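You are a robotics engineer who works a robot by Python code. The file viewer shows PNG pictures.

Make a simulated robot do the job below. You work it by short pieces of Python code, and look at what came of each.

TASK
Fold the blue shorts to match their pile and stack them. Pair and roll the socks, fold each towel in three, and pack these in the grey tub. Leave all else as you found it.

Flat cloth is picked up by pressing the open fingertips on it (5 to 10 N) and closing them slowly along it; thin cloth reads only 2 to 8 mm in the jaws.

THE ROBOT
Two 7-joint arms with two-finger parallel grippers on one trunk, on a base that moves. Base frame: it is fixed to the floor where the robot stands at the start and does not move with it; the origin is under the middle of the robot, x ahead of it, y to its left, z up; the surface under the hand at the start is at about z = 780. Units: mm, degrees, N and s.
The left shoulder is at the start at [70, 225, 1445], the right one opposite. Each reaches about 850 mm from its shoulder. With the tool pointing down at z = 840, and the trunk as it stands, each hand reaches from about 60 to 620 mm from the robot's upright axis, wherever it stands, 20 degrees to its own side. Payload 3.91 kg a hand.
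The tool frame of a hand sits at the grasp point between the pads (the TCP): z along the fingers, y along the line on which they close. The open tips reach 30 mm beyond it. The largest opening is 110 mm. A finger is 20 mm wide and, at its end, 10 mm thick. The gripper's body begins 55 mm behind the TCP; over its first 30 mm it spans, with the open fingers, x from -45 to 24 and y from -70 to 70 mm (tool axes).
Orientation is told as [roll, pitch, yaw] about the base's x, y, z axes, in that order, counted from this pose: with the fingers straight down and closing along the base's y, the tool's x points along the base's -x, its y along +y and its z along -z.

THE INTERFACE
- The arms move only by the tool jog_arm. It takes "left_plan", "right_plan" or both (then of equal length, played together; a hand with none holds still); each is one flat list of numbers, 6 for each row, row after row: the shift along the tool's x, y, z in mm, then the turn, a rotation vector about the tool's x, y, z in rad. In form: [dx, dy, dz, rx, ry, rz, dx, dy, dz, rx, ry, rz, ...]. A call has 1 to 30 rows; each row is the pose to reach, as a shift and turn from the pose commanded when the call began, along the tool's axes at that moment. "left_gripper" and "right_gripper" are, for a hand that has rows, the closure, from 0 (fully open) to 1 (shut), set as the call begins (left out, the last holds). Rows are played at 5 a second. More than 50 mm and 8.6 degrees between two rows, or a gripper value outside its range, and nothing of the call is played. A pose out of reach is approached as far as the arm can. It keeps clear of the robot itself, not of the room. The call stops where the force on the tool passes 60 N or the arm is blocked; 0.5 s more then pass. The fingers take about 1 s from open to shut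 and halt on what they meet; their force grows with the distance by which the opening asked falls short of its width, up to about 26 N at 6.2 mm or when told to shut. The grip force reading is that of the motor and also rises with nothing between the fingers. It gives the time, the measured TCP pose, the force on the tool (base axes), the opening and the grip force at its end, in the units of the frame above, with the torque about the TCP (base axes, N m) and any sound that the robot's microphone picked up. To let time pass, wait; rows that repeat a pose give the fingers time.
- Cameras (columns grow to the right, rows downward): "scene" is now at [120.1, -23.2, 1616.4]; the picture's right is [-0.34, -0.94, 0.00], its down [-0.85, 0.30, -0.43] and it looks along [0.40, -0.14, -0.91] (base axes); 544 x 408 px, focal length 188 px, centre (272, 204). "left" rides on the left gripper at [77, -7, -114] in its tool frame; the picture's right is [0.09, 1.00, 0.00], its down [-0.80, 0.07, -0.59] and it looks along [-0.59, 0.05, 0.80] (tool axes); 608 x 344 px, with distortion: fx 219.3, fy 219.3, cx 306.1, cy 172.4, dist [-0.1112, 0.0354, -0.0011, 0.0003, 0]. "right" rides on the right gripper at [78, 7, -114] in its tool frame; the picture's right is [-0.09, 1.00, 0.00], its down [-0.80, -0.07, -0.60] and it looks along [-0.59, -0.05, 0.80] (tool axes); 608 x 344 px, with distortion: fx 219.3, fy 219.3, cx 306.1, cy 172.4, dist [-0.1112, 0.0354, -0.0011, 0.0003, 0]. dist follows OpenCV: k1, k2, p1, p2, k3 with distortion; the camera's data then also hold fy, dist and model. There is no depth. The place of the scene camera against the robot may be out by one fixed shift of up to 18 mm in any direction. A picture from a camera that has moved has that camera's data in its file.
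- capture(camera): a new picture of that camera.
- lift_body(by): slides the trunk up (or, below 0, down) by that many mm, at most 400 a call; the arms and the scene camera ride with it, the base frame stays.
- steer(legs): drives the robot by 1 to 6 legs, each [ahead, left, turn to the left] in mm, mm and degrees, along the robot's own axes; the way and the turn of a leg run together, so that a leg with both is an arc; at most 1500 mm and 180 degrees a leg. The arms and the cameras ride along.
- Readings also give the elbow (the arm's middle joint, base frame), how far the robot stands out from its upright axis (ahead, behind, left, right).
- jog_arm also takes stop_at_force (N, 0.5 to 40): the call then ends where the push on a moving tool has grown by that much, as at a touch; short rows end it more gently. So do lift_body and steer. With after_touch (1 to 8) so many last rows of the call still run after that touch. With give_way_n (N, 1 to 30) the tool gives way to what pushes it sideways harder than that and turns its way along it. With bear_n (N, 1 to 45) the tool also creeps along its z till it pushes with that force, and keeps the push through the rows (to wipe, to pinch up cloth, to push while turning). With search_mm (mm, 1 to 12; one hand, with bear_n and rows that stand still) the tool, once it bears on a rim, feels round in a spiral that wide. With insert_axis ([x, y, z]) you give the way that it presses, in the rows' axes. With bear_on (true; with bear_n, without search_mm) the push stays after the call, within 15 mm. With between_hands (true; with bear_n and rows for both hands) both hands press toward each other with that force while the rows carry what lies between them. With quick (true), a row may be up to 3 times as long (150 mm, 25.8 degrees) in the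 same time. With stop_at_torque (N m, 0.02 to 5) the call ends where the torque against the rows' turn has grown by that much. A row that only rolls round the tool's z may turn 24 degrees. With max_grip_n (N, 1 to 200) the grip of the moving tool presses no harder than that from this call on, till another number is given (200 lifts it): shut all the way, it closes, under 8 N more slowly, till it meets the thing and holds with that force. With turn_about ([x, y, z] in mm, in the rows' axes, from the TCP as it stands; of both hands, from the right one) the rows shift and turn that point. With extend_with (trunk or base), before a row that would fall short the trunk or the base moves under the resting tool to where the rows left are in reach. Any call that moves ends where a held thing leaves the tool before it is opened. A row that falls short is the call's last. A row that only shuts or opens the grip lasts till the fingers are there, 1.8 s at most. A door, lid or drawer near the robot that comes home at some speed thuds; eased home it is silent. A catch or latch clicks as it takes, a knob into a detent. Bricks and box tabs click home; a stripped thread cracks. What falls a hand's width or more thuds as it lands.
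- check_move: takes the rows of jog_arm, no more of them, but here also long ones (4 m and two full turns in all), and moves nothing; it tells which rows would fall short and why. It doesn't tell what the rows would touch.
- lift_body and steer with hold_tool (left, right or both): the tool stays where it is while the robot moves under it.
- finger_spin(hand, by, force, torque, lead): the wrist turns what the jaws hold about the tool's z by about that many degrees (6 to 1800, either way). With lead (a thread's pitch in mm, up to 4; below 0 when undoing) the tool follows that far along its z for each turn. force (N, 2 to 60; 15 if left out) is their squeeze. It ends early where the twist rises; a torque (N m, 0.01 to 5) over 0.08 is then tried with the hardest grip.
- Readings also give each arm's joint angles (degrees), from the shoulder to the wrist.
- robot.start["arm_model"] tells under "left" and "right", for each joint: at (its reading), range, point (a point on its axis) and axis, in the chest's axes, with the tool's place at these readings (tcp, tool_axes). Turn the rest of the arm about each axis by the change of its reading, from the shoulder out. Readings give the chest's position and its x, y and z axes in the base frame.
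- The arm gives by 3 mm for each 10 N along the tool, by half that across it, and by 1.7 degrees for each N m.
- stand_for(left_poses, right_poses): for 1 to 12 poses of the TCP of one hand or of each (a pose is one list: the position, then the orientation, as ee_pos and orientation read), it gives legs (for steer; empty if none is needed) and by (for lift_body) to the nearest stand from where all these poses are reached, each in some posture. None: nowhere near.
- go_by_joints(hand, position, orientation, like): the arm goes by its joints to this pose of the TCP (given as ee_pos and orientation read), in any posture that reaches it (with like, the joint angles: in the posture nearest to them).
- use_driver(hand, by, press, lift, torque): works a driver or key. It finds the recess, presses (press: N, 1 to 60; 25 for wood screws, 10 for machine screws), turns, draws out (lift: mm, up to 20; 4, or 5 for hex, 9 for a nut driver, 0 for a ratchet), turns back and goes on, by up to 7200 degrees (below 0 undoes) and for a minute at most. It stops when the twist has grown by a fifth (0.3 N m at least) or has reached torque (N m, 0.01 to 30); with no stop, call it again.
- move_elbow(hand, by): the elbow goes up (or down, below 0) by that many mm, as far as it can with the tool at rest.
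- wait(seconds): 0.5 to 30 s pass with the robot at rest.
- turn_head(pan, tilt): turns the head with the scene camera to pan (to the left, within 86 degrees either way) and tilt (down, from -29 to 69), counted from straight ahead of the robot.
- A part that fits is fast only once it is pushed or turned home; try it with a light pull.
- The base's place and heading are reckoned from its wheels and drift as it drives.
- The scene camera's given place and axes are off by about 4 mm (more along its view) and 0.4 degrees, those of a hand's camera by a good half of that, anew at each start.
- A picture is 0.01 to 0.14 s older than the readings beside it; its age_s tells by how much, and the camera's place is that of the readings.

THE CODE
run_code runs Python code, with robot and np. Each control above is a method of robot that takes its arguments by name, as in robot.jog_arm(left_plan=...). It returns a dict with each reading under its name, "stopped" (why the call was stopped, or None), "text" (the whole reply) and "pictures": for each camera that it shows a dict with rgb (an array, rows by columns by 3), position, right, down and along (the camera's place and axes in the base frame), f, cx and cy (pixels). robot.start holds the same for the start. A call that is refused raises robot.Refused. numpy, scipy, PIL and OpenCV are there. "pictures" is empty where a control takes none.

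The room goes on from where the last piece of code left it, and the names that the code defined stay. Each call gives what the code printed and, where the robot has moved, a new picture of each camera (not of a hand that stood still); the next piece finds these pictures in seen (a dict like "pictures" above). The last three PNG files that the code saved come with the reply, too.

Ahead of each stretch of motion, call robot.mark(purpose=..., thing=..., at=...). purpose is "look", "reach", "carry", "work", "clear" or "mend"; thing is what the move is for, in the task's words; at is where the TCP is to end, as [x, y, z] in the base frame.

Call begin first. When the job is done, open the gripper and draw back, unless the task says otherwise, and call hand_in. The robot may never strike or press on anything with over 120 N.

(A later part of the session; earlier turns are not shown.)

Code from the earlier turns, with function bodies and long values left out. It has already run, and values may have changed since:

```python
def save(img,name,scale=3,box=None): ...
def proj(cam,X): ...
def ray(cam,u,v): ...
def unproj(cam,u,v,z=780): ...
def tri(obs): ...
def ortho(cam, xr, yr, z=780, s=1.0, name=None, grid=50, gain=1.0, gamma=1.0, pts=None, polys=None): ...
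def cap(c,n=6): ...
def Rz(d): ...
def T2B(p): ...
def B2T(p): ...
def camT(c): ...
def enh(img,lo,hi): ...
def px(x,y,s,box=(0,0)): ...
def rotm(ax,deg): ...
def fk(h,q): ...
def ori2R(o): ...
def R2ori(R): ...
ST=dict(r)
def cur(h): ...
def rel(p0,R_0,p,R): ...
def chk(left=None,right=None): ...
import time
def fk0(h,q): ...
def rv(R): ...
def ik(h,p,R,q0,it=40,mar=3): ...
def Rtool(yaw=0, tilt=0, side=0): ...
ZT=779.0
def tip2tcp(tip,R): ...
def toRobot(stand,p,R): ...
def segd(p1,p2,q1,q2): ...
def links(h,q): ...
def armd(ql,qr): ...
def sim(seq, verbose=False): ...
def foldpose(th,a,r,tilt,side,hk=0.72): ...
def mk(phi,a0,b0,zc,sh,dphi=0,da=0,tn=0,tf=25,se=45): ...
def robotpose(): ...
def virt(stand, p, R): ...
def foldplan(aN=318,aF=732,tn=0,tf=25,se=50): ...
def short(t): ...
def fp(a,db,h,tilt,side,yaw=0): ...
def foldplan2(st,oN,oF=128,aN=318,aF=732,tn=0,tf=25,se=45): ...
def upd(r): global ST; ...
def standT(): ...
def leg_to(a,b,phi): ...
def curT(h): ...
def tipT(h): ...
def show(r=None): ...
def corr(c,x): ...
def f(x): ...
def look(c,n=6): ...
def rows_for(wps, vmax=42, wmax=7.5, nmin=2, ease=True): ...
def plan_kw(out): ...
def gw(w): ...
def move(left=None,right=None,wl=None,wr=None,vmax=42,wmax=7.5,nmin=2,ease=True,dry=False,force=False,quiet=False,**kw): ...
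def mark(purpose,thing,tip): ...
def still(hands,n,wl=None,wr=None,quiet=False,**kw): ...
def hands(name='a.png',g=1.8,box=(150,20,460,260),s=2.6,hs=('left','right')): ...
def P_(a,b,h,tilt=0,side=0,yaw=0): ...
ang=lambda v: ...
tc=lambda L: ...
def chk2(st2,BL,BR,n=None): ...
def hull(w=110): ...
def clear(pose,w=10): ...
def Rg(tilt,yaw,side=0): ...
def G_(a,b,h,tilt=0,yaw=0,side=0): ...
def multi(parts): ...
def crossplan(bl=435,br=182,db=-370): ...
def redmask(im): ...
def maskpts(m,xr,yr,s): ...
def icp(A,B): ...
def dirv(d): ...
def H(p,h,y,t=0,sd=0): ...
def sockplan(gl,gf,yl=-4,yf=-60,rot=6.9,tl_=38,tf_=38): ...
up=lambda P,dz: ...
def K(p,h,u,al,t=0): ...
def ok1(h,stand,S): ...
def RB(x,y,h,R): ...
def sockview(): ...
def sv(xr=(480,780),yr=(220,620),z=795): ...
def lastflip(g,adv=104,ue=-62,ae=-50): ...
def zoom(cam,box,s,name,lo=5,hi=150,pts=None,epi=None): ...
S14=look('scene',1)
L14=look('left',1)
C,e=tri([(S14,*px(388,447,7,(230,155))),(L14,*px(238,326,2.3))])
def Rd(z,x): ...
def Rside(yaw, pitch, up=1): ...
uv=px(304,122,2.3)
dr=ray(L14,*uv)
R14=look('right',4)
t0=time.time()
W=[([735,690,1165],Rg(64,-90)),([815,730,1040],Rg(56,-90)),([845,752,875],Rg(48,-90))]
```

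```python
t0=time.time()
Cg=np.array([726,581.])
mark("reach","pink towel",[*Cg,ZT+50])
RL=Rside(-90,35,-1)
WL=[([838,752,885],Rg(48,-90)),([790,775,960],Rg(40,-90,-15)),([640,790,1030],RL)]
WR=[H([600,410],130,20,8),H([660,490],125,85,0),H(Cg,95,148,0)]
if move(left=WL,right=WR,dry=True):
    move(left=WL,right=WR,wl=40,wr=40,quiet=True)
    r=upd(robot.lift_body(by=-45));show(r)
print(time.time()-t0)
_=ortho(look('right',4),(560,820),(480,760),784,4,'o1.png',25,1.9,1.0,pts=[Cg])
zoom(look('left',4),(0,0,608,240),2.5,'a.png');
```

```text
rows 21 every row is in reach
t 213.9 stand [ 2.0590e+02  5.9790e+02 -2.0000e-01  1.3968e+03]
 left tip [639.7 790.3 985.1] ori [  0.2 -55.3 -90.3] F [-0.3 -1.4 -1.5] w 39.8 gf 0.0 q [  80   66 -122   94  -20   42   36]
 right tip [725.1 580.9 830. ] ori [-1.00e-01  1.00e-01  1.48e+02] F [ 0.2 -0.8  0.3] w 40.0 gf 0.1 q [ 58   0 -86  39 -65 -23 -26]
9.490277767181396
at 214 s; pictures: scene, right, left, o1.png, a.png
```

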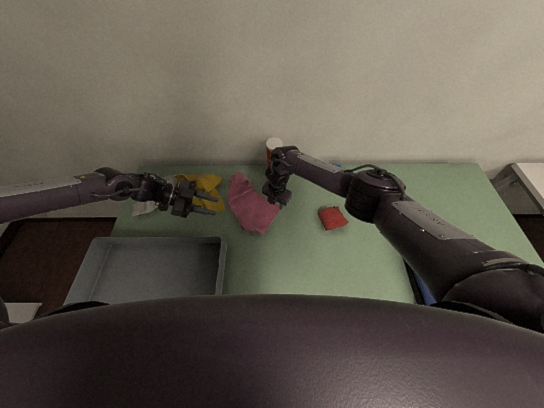

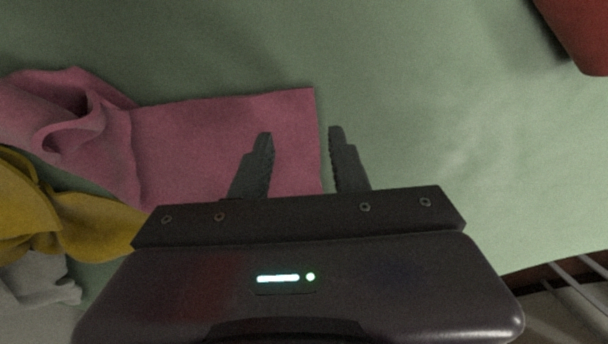

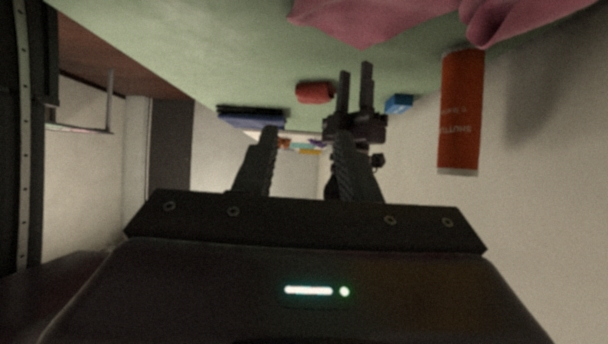

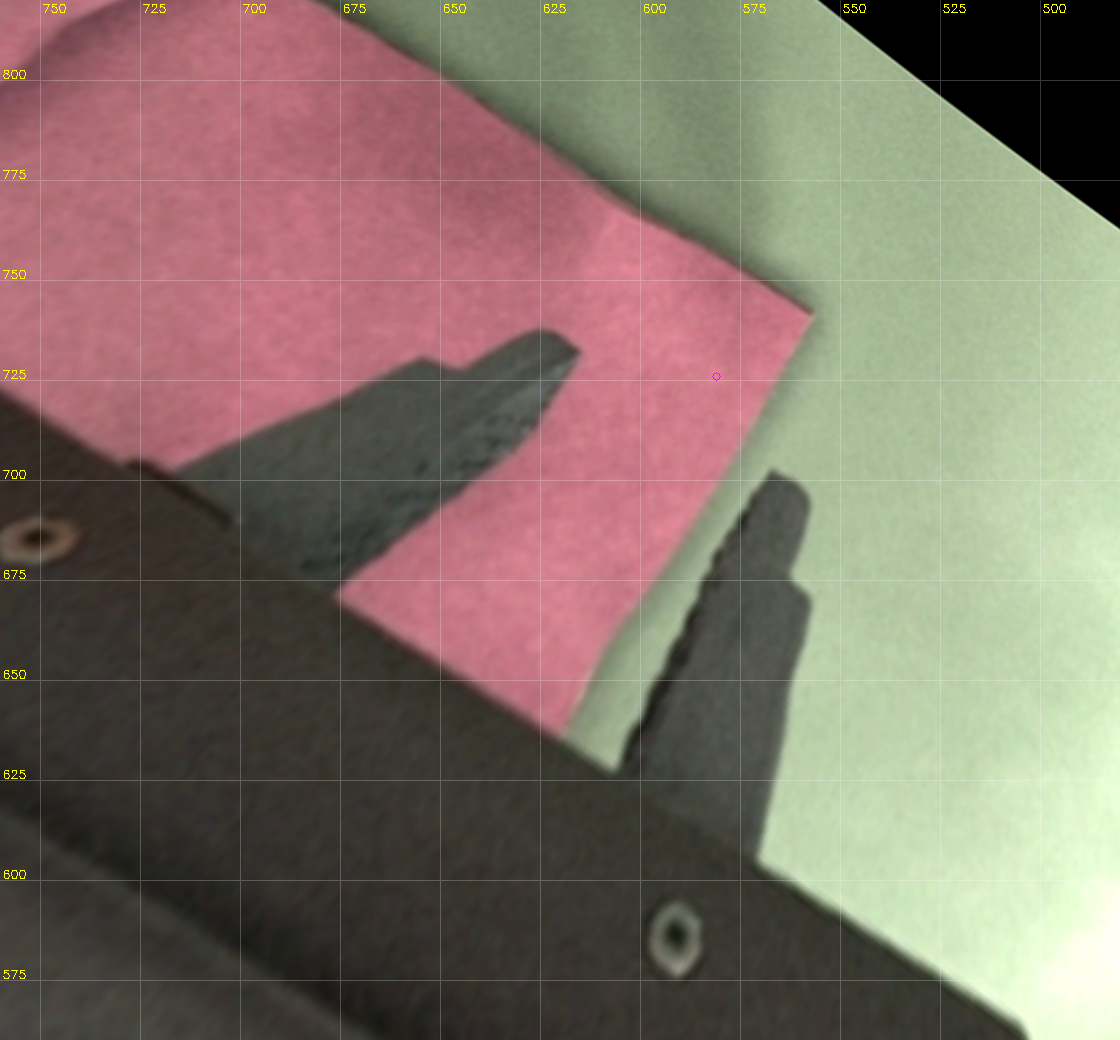

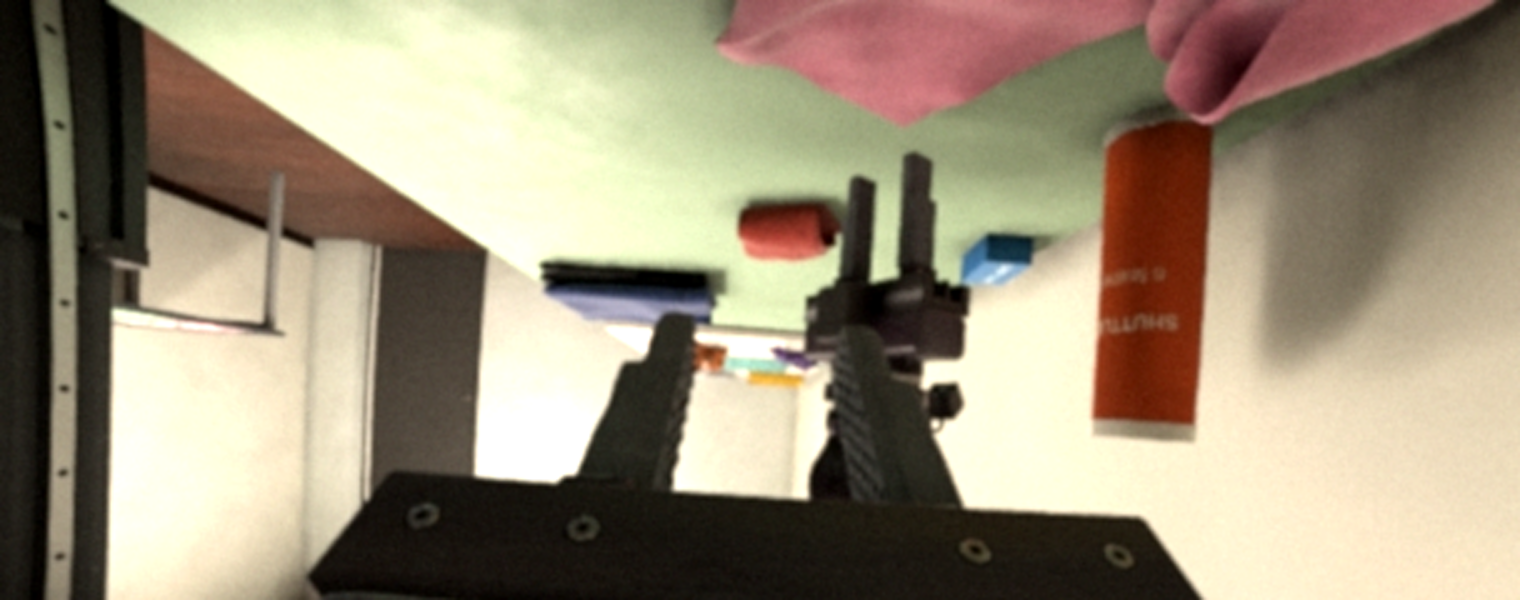

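```python
t0=time.time()
def pinch(hs,n=6,bear=6):
    still(hs,3,bear_n=bear,quiet=True)
    return still(hs,n,wl=0 if 'left' in hs else None,wr=0 if 'right' in hs else None,bear_n=bear)
mark("reach","pink towel",[732,580,ZT+3])
move(right=[H([732,580],9,148)],vmax=25,quiet=True)
pinch(['right'])
zoom(look('right',3),(130,20,470,230),3,'a.png');
print(time.time()-t0)
```

```text
t 218.8 stand [ 2.0590e+02  5.9790e+02 -2.0000e-01  1.3972e+03]
 left tip [639.9 790.5 984.6] ori [  0.1 -55.3 -90.2] F [-1.5  1.4 -1.7] w 39.8 gf 0.0 q [  80   66 -122   94  -20   42   36]
 right tip [734.8 582.2 783.9] ori [ -0.4   0.  147.9] F [2.2 0.6 4.8] w 4.4 gf 26.2 q [ 54 -15 -74   5 -53 -24 -52]
 right joints allow a turn about the tool's z of: [230.0, -120.0]
15.585072994232178
at 219 s; pictures: scene, right, a.png
```

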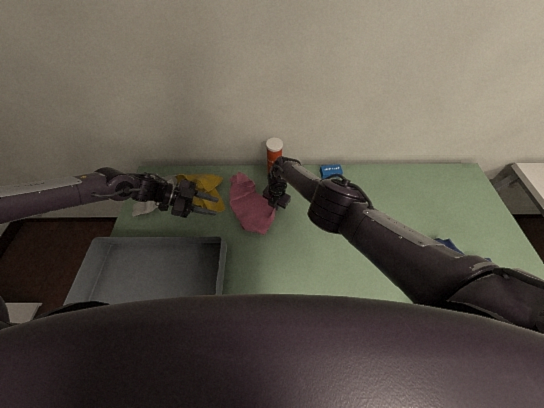

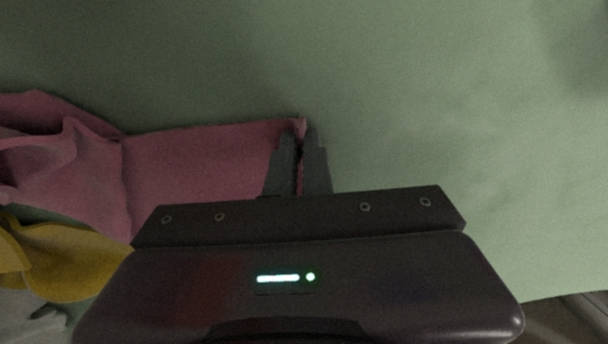

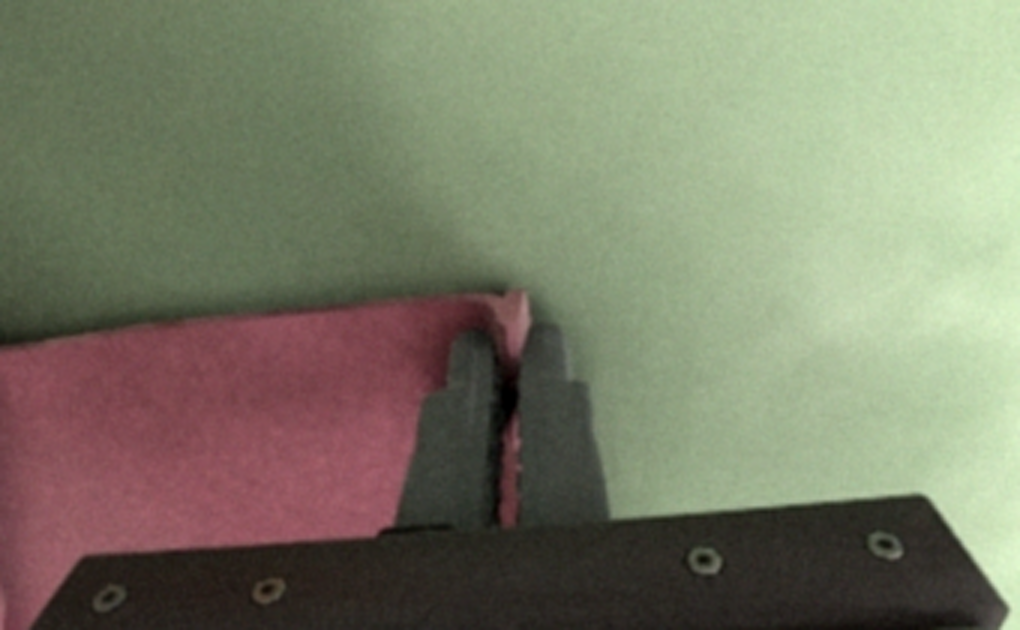

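```python
t0=time.time()
W=[H([728,590],110,140),([705,585,1010],Rg(25,115)),([675,550,1130],Rg(50,95)),([665,520,1205],Rg(66,90))]
mark("work","pink towel",W[-1][0])
if move(right=W,dry=True):
    move(right=W,vmax=36,quiet=True)
    r=upd(robot.lift_body(by=47));show(r)
    r=upd(robot.wait(seconds=2))
print(time.time()-t0)
S16=look('scene',1);L16=look('left',1)
zoom(S16,(220,130,360,260),7,'b.png');zoom(L16,(100,0,520,300),3,'a.png');
```

```text
rows 16 every row is in reach
t 224.9 stand [ 2.0590e+02  5.9790e+02 -2.0000e-01  1.4436e+03]
 left tip [ 640.4  790.9 1030.7] ori [  0.1 -55.3 -90.2] F [ 0.  -1.6 -3.1] w 39.8 gf 0.0 q [  80   66 -122   94  -20   42   36]
 right tip [ 663.8  521.3 1251.4] ori [-65.5   0.5  90.3] F [-0.5 -2.2 -3.7] w 4.4 gf 25.7 q [ 135  -14 -129  140  -84  -39  158]
19.788192987442017
at 228 s; pictures: scene, right, left, b.png, a.png
```

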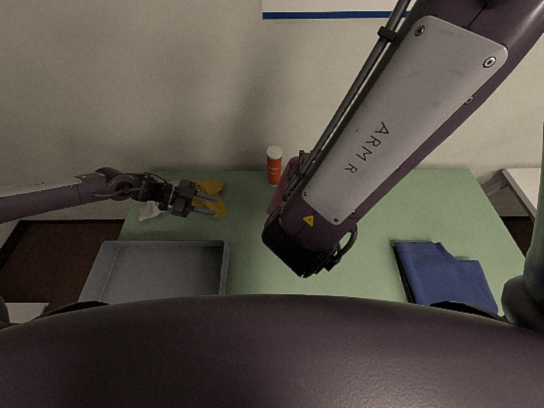

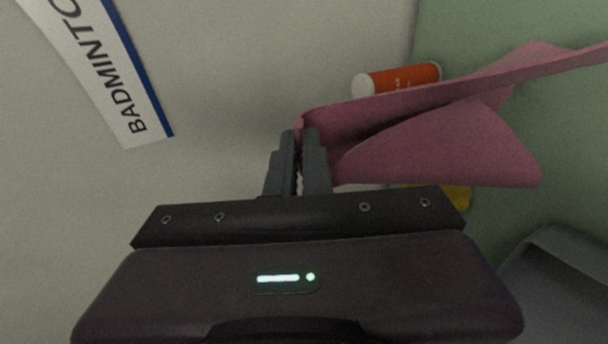

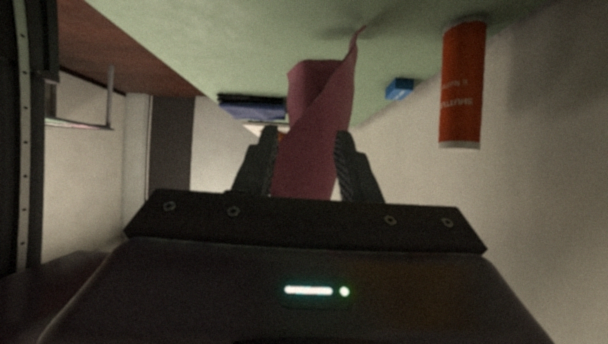

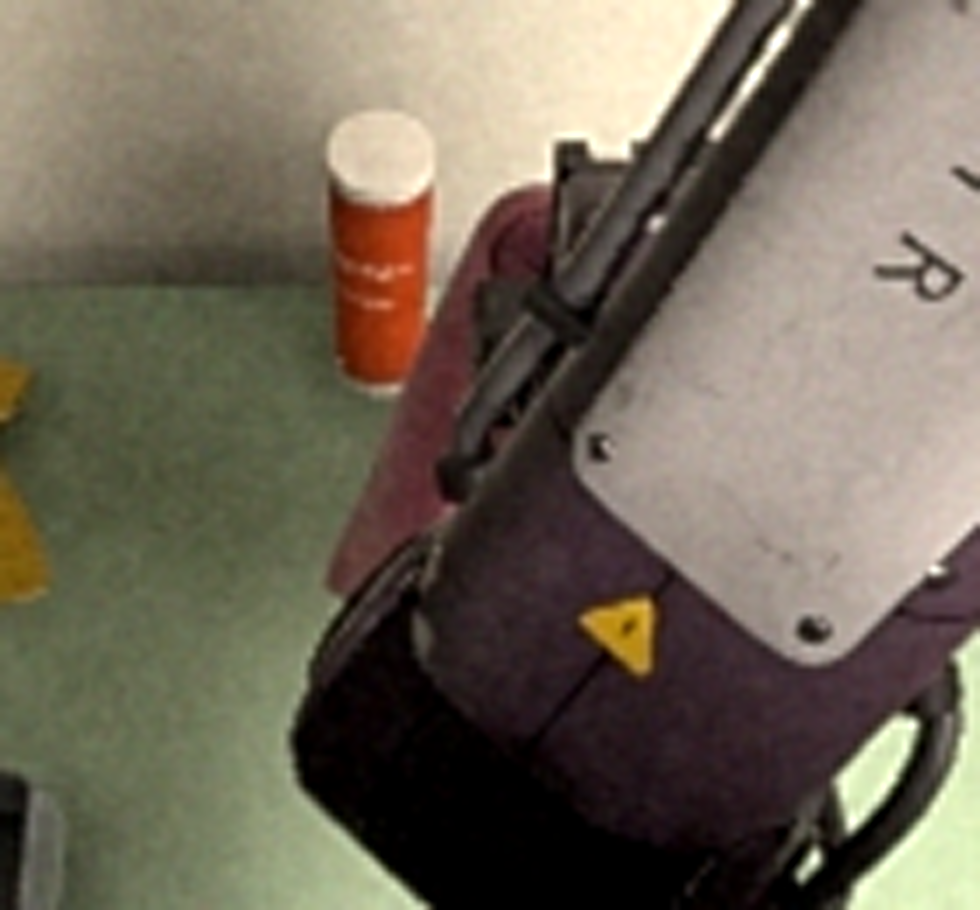

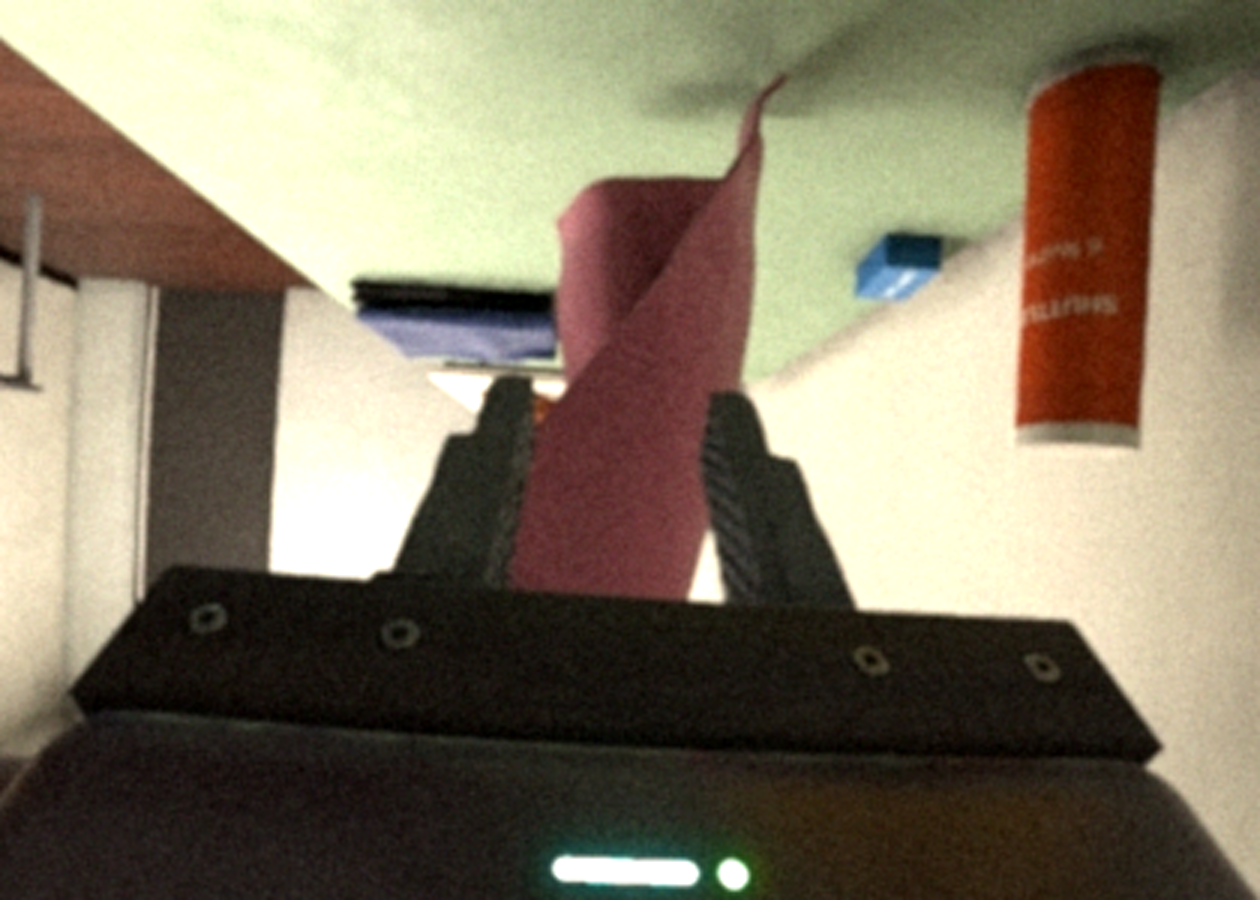

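```python
S16=look('scene',3);L16=look('left',3);R16=look('right',3)
D,e=tri([(S16,*px(328,588,7,(220,130))),(R16,541,183)]);print(D,e,np.linalg.norm(D-tipT('right')))
Bc,e=tri([(L16,*px(785,76,3,(100,0))),(R16,540,42)]);print(Bc,e,np.linalg.norm(Bc-tipT('right')))
zoom(R16,(280,20,608,220),4,'b.png',pts=[D,Bc]);zoom(L16,(200,0,420,220),4,'a.png',pts=[D,Bc]);
print(ST['right_elbow'])
```

```text
[ 591.02574162  609.1398772  1026.04520146] [array([2.6, 5.2]), array([-25.2,   0.8])] 252.96752426121154
[745.87517742 504.19876882 738.38893138] [array([-1.8, -0.9]), array([-3.4,  0.1])] 520.3348330579536
[593.0, 312.0, 1639.0]
at 232 s; pictures: b.png, a.png
```

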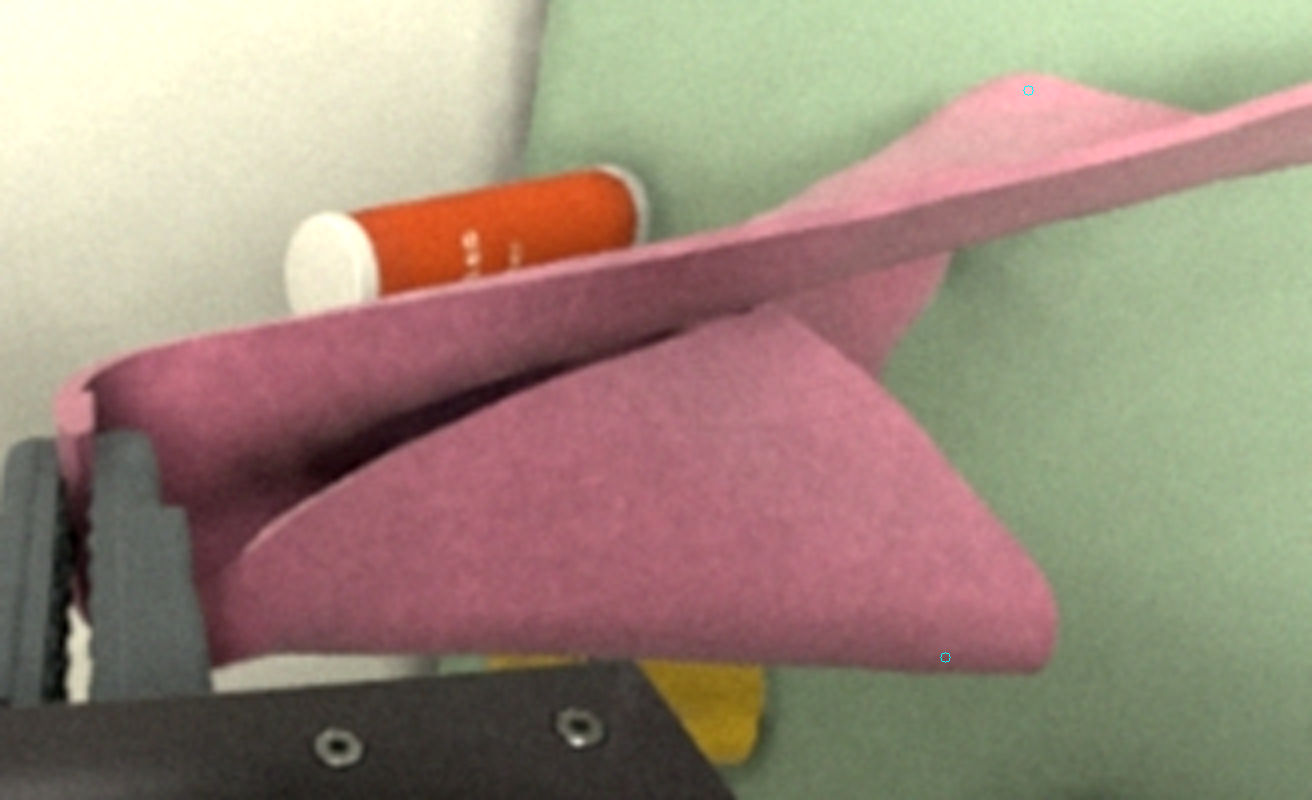

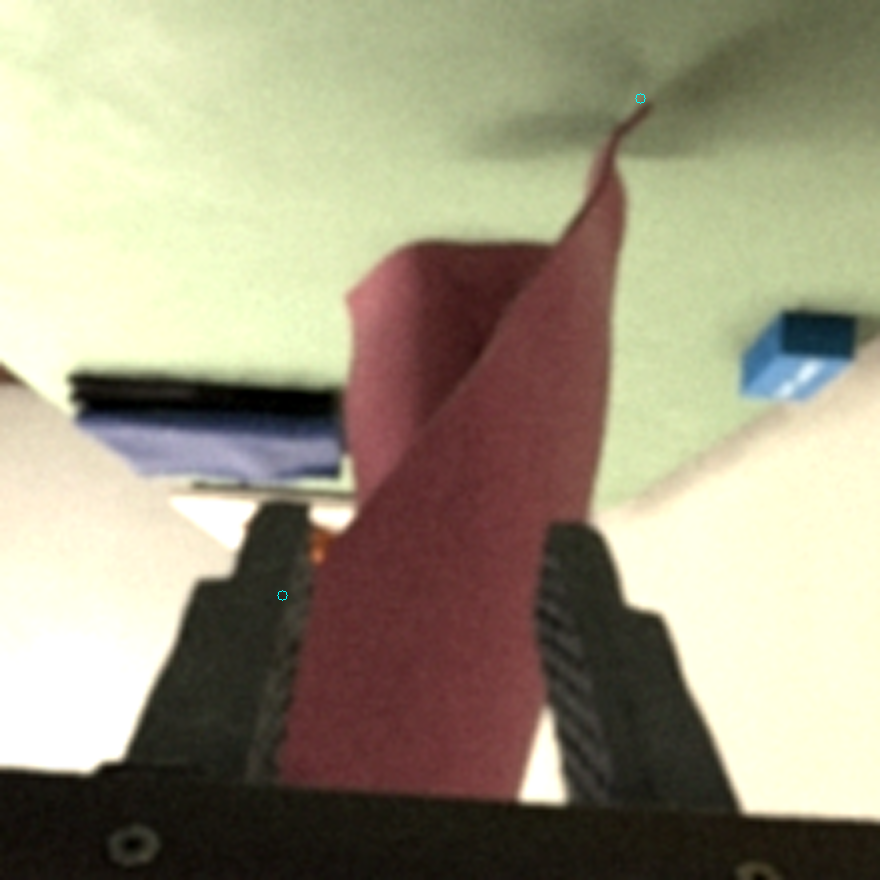

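```python
t0=time.time()
mark("work","pink towel",tipT('right'))
st=standT()
r=upd(robot.steer(legs=[leg_to(st[0]-140,st[1]+20,0)],hold_tool='right'));show(r);print(ST['right_elbow'])
p=tipT('right')
for yaw in (0,-25,-45):
    for pitch in (10,25):
        R=Rside(yaw,pitch,1);print(yaw,pitch,ok1('right',standT(),[(p,R)]),ik('right',*toRobot(standT(),tip2tcp(p,R),R),[20,10,-20,120,0,-60,120])[0].round())
print(time.time()-t0)
```

```text
t 235.2 stand [7.0200e+01 6.1220e+02 1.0000e-01 1.4433e+03]
 left tip [ 503.3  812.9 1031.6] ori [  0.1 -55.3 -89.6] F [-0.6 -1.6 -0.5] w 39.8 gf 0.0 q [  80   66 -122   94  -20   42   36]
 right tip [ 668.8  522.4 1251.2] ori [-65.8   0.1  90.8] F [ 0.7 -1.6 -1.8] w 4.4 gf 26.0 q [ 135    4 -147  120  -44  -45  108]
[455.0, 274.0, 1645.0]
0 10 ok [ -1.  -6. -28. 117.  34. -32. 160.]
0 25 ok [ 12.  -3. -33. 116.  56. -56. 149.]
-25 10 ok [ 18. -10. -47.  97.  81. -23. 155.]
-25 25 ok [ 18. -20. -36. 100.  81. -30. 141.]
-45 10 r1:5 [ 18. -20. -39.  85.  81.  -7. 159.]
-45 25 r1:2 [ 19. -20. -36.  91.  81. -21. 155.]
13.796557426452637
at 237 s; pictures: scene, right, left
```

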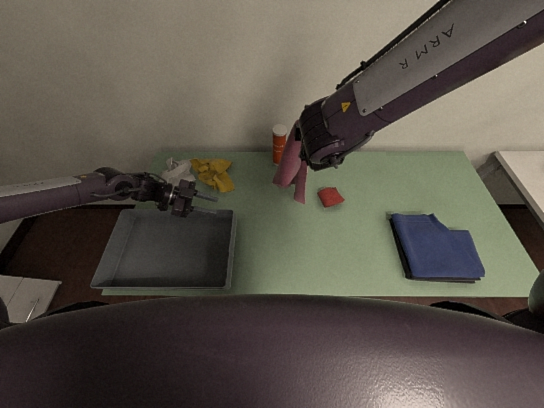

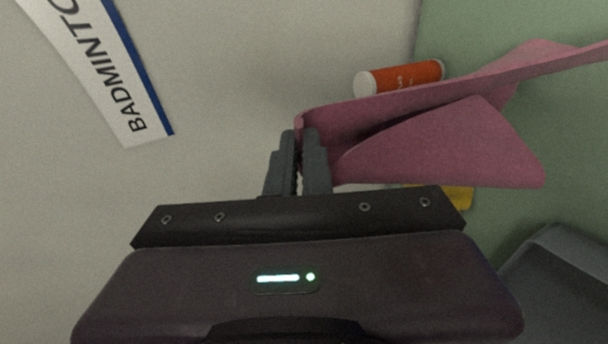

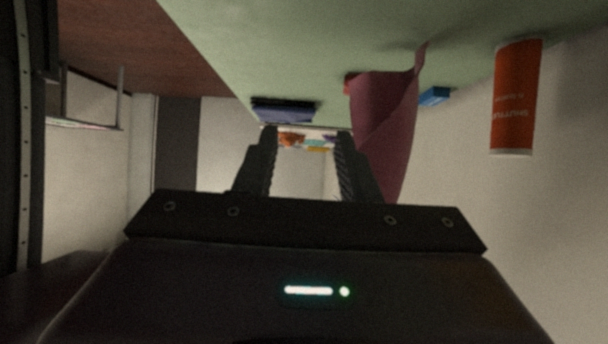

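```python
t0=time.time()
r=upd(robot.move_elbow(hand='right',by=-480));show(r);print(ST['right_elbow'])
p=tipT('right')
for yaw in (0,-15,-30):
    for pitch in (10,25):
        R=Rside(yaw,pitch,1);print(yaw,pitch,ok1('right',standT(),[(p,R)]))
print(time.time()-t0)
```

```text
Traceback (most recent call last):
  File "code84", line 3, in <module>
    r=upd(robot.move_elbow(hand='right',by=-480));show(r);print(ST['right_elbow'])
          ~~~~~~~~~~~~~~~~^^^^^^^^^^^^^^^^^^^^^^
Refused: -480 is not a number from -400 to 400
at 237 s; pictures: none, as the robot has not moved
```

```python
t0=time.time()
r=upd(robot.move_elbow(hand='right',by=-400));show(r);print(ST['right_elbow'])
p=tipT('right')
for yaw in (0,-15,-30):
    for pitch in (10,25):
        R=Rside(yaw,pitch,1);print(yaw,pitch,ok1('right',standT(),[(p,R)]))
print(time.time()-t0)
```

```text
t 239.6 stand [7.0300e+01 6.1210e+02 1.0000e-01 1.4426e+03]
 left tip [ 502.4  812.6 1032. ] ori [  0.1 -55.3 -89.7] F [ 1.6 -0.7 -1.2] w 39.8 gf 0.1 q [  80   66 -122   94  -20   42   36]
 right tip [ 667.7  522.3 1251.2] ori [-65.9   0.1  90.8] F [ 0.2 -0.8 -3.2] w 4.4 gf 26.3 q [ 56  47 -69 122 -20 -73   5]
 right hand out of reach, approached as far as the arm can: row 1
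[368.0, 92.0, 1328.0]
0 10 ok
0 25 ok
-15 10 ok
-15 25 ok
-30 10 ok
-30 25 ok
9.54151725769043
at 240 s; pictures: scene
```

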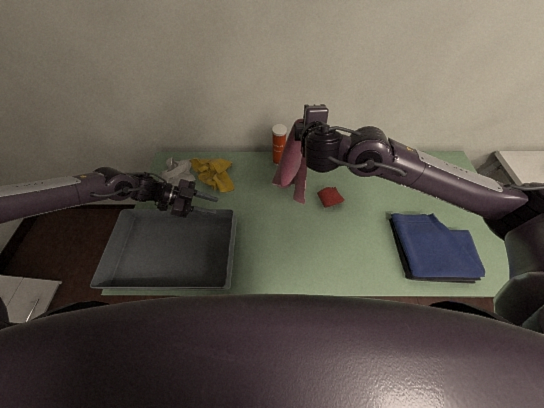

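```python
t0=time.time()
mark("work","pink towel",[660,540,1262])
move(right=[([660,540,1262],Rside(-22,22,1))],wmax=7,quiet=True)
r=upd(robot.wait(seconds=2));show(r)
print(time.time()-t0)
S17=look('scene',1);L17=look('left',1);R17=look('right',1)
zoom(S17,(230,100,370,240),7,'b.png');zoom(L17,(200,0,520,240),4,'a.png');
```

```text
t 246.1 stand [7.0300e+01 6.1210e+02 1.0000e-01 1.4426e+03]
 left tip [ 502.6  813.  1031.9] ori [  0.1 -55.3 -89.7] F [ 1.1 -0.6 -1.2] w 39.8 gf 0.1 q [  80   66 -122   94  -20   42   36]
 right tip [ 661.4  539.4 1262.5] ori [ -0.7  68.1 157.2] F [-0.6 -1.1 -2.4] w 4.4 gf 25.5 q [  48   18  -53  108  -61 -109  -53]
13.97762131690979
at 247 s; pictures: scene, right, b.png, a.png
```

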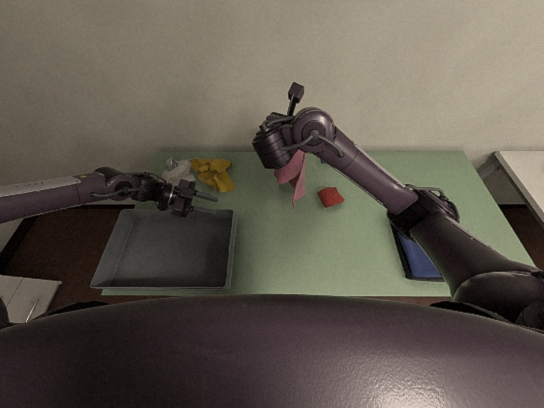

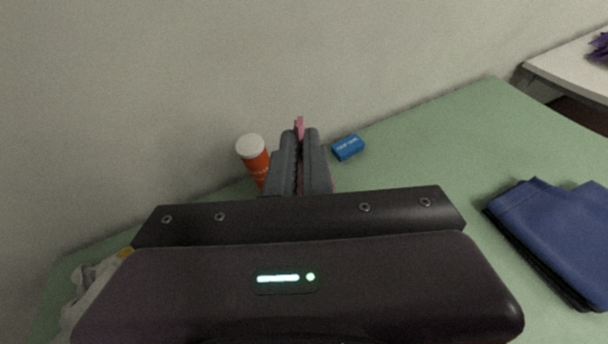

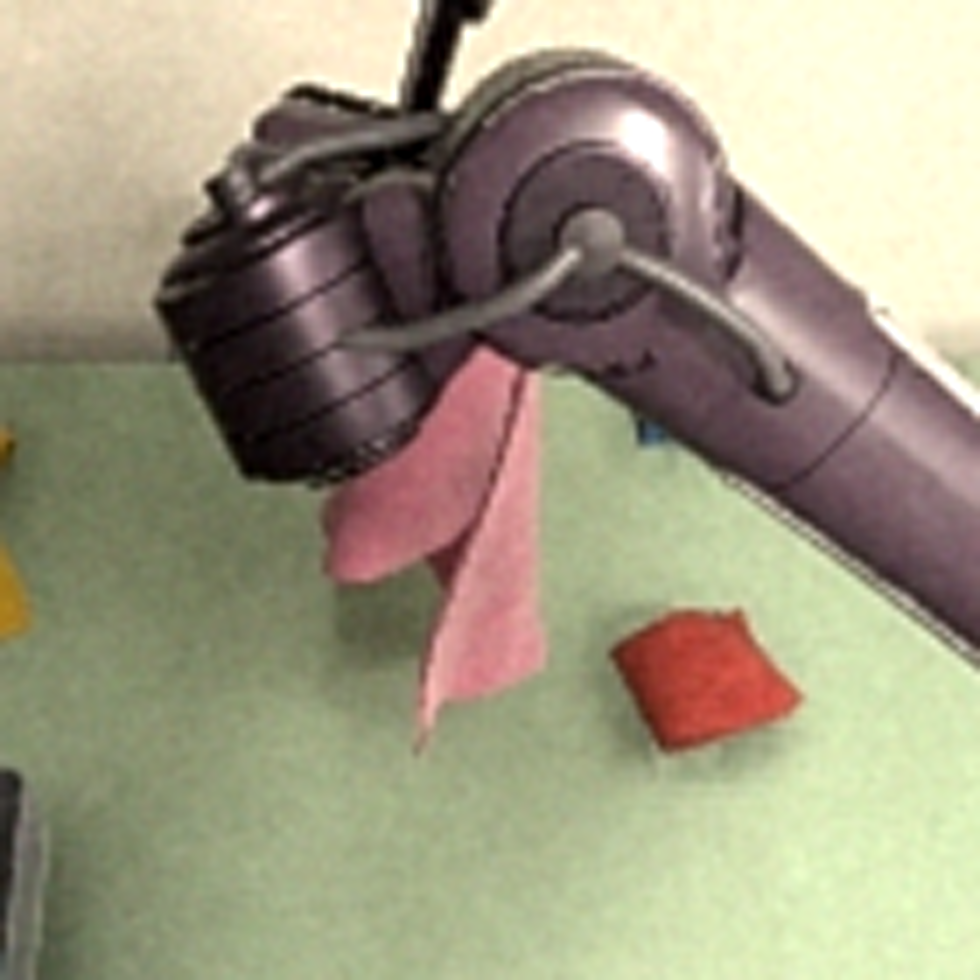

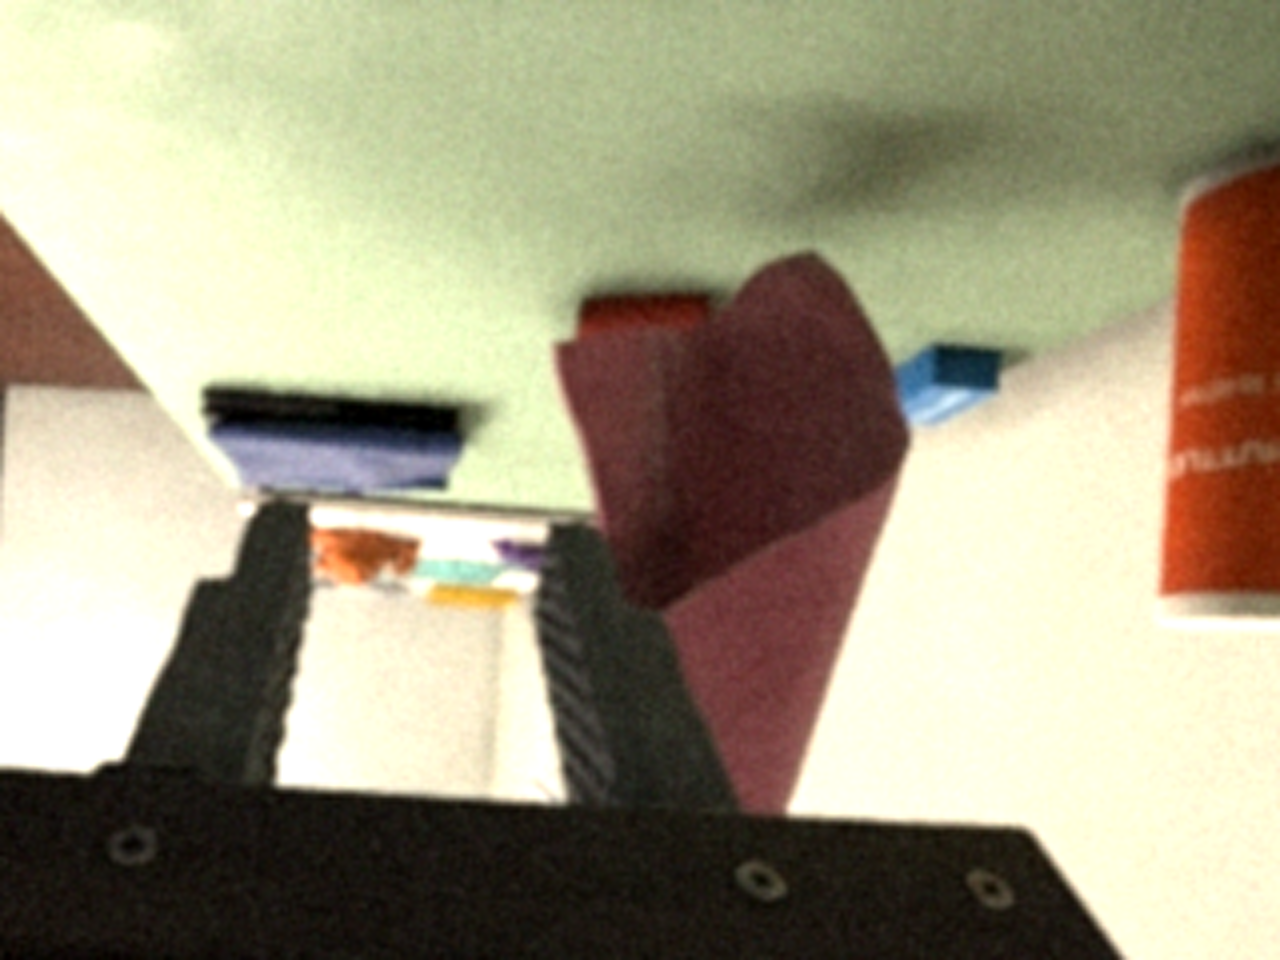

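```python
import inspect
show()
S=look('scene',8);Lc=look('left',6);Rc=look('right',6)
save(enh(S['rgb'],5,170),'a.png',2.2)
save(enh(Lc['rgb'],5,170),'b.png',2)
save(enh(Rc['rgb'],5,170),'c.png',2)
print(S['position'],Lc['position'],Rc['position'])
```

```text
t 246.1 stand [7.0300e+01 6.1210e+02 1.0000e-01 1.4426e+03]
 left tip [ 502.6  813.  1031.9] ori [  0.1 -55.3 -89.7] F [ 1.1 -0.6 -1.2] w 39.8 gf 0.1 q [  80   66 -122   94  -20   42   36]
 right tip [ 661.4  539.4 1262.5] ori [ -0.7  68.1 157.2] F [-0.6 -1.1 -2.4] w 4.4 gf 25.5 q [  48   18  -53  108  -61 -109  -53]
[ 201.11145132  619.68226064 1617.4       ] [ 494.29375998  975.47172632 1049.9       ] [ 556.95908464  570.87742665 1389.24363955]
at 250 s; pictures: a.png, b.png, c.png
```

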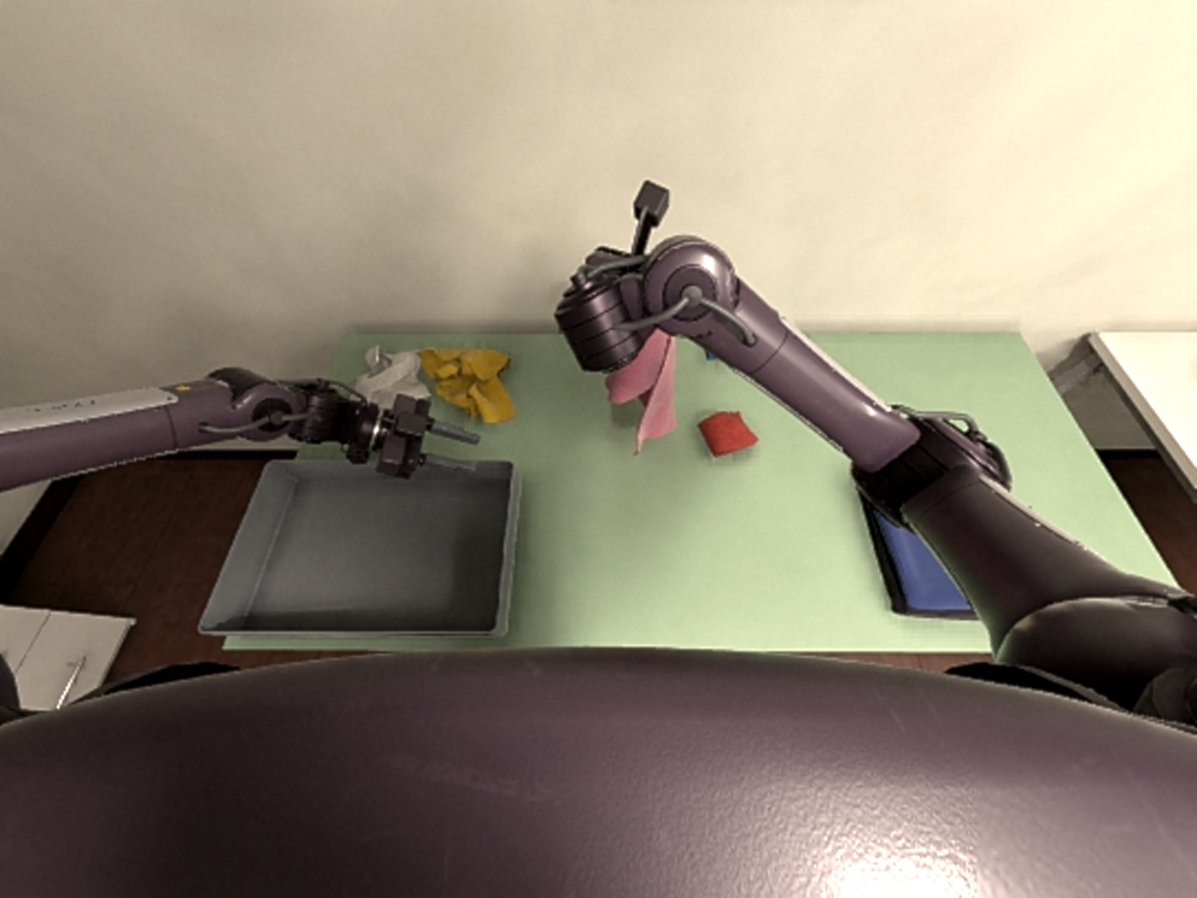

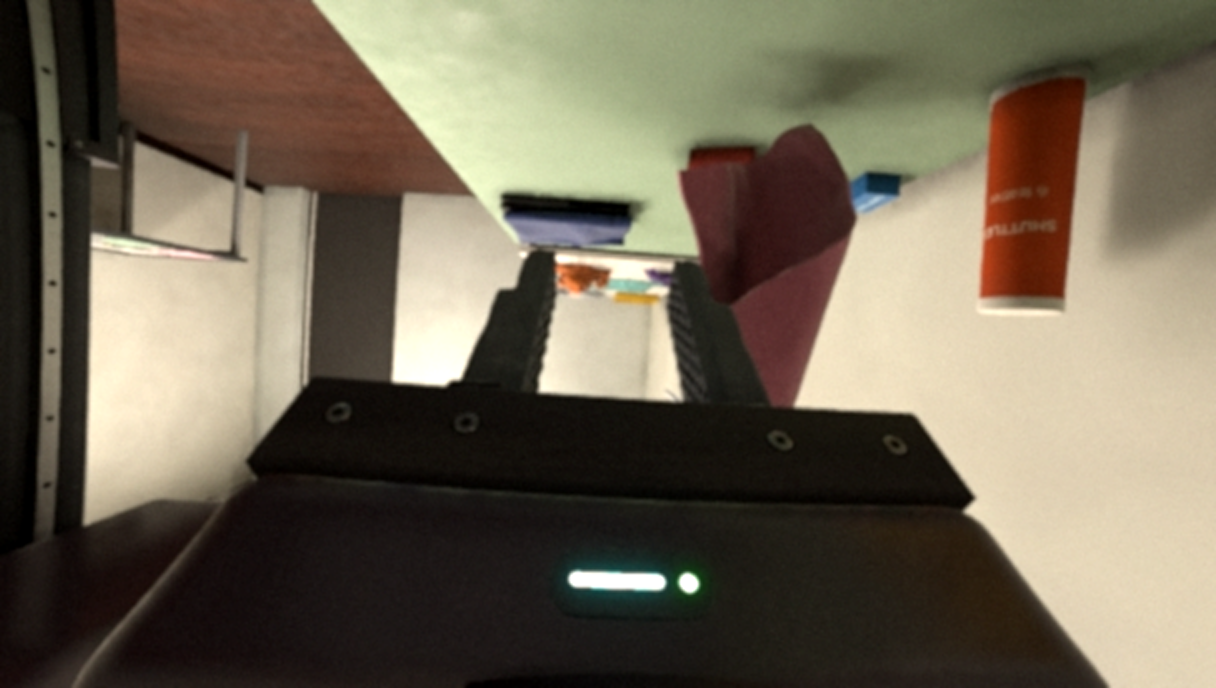

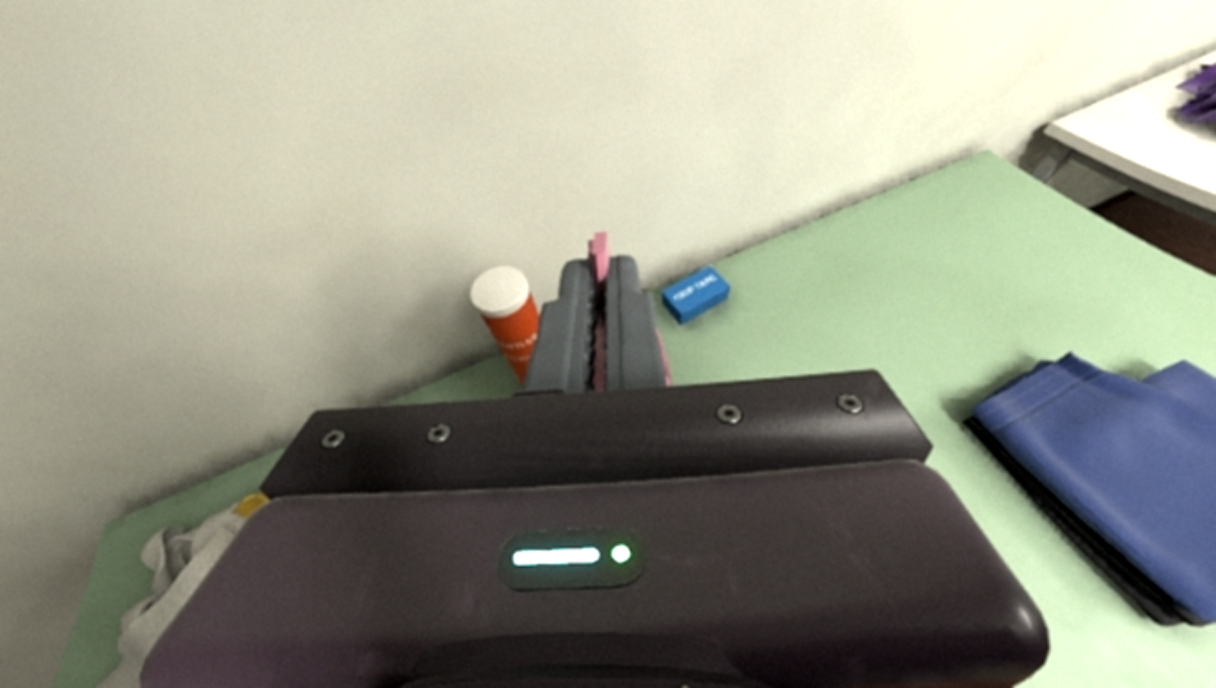

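```python
zoom(S,(262,140,322,215),12,'a.png',lo=20,hi=170)
zoom(Lc,(320,50,440,210),6,'b.png',lo=5,hi=110)
A_,e=tri([(S,290,207),(Lc,341,86)]);print(A_,e)
```

```text
[575.49960481 542.0087865  883.32878665] [array([ 0. , -0.4]), array([-0.8, -0.5])]
at 250 s; pictures: a.png, b.png
```

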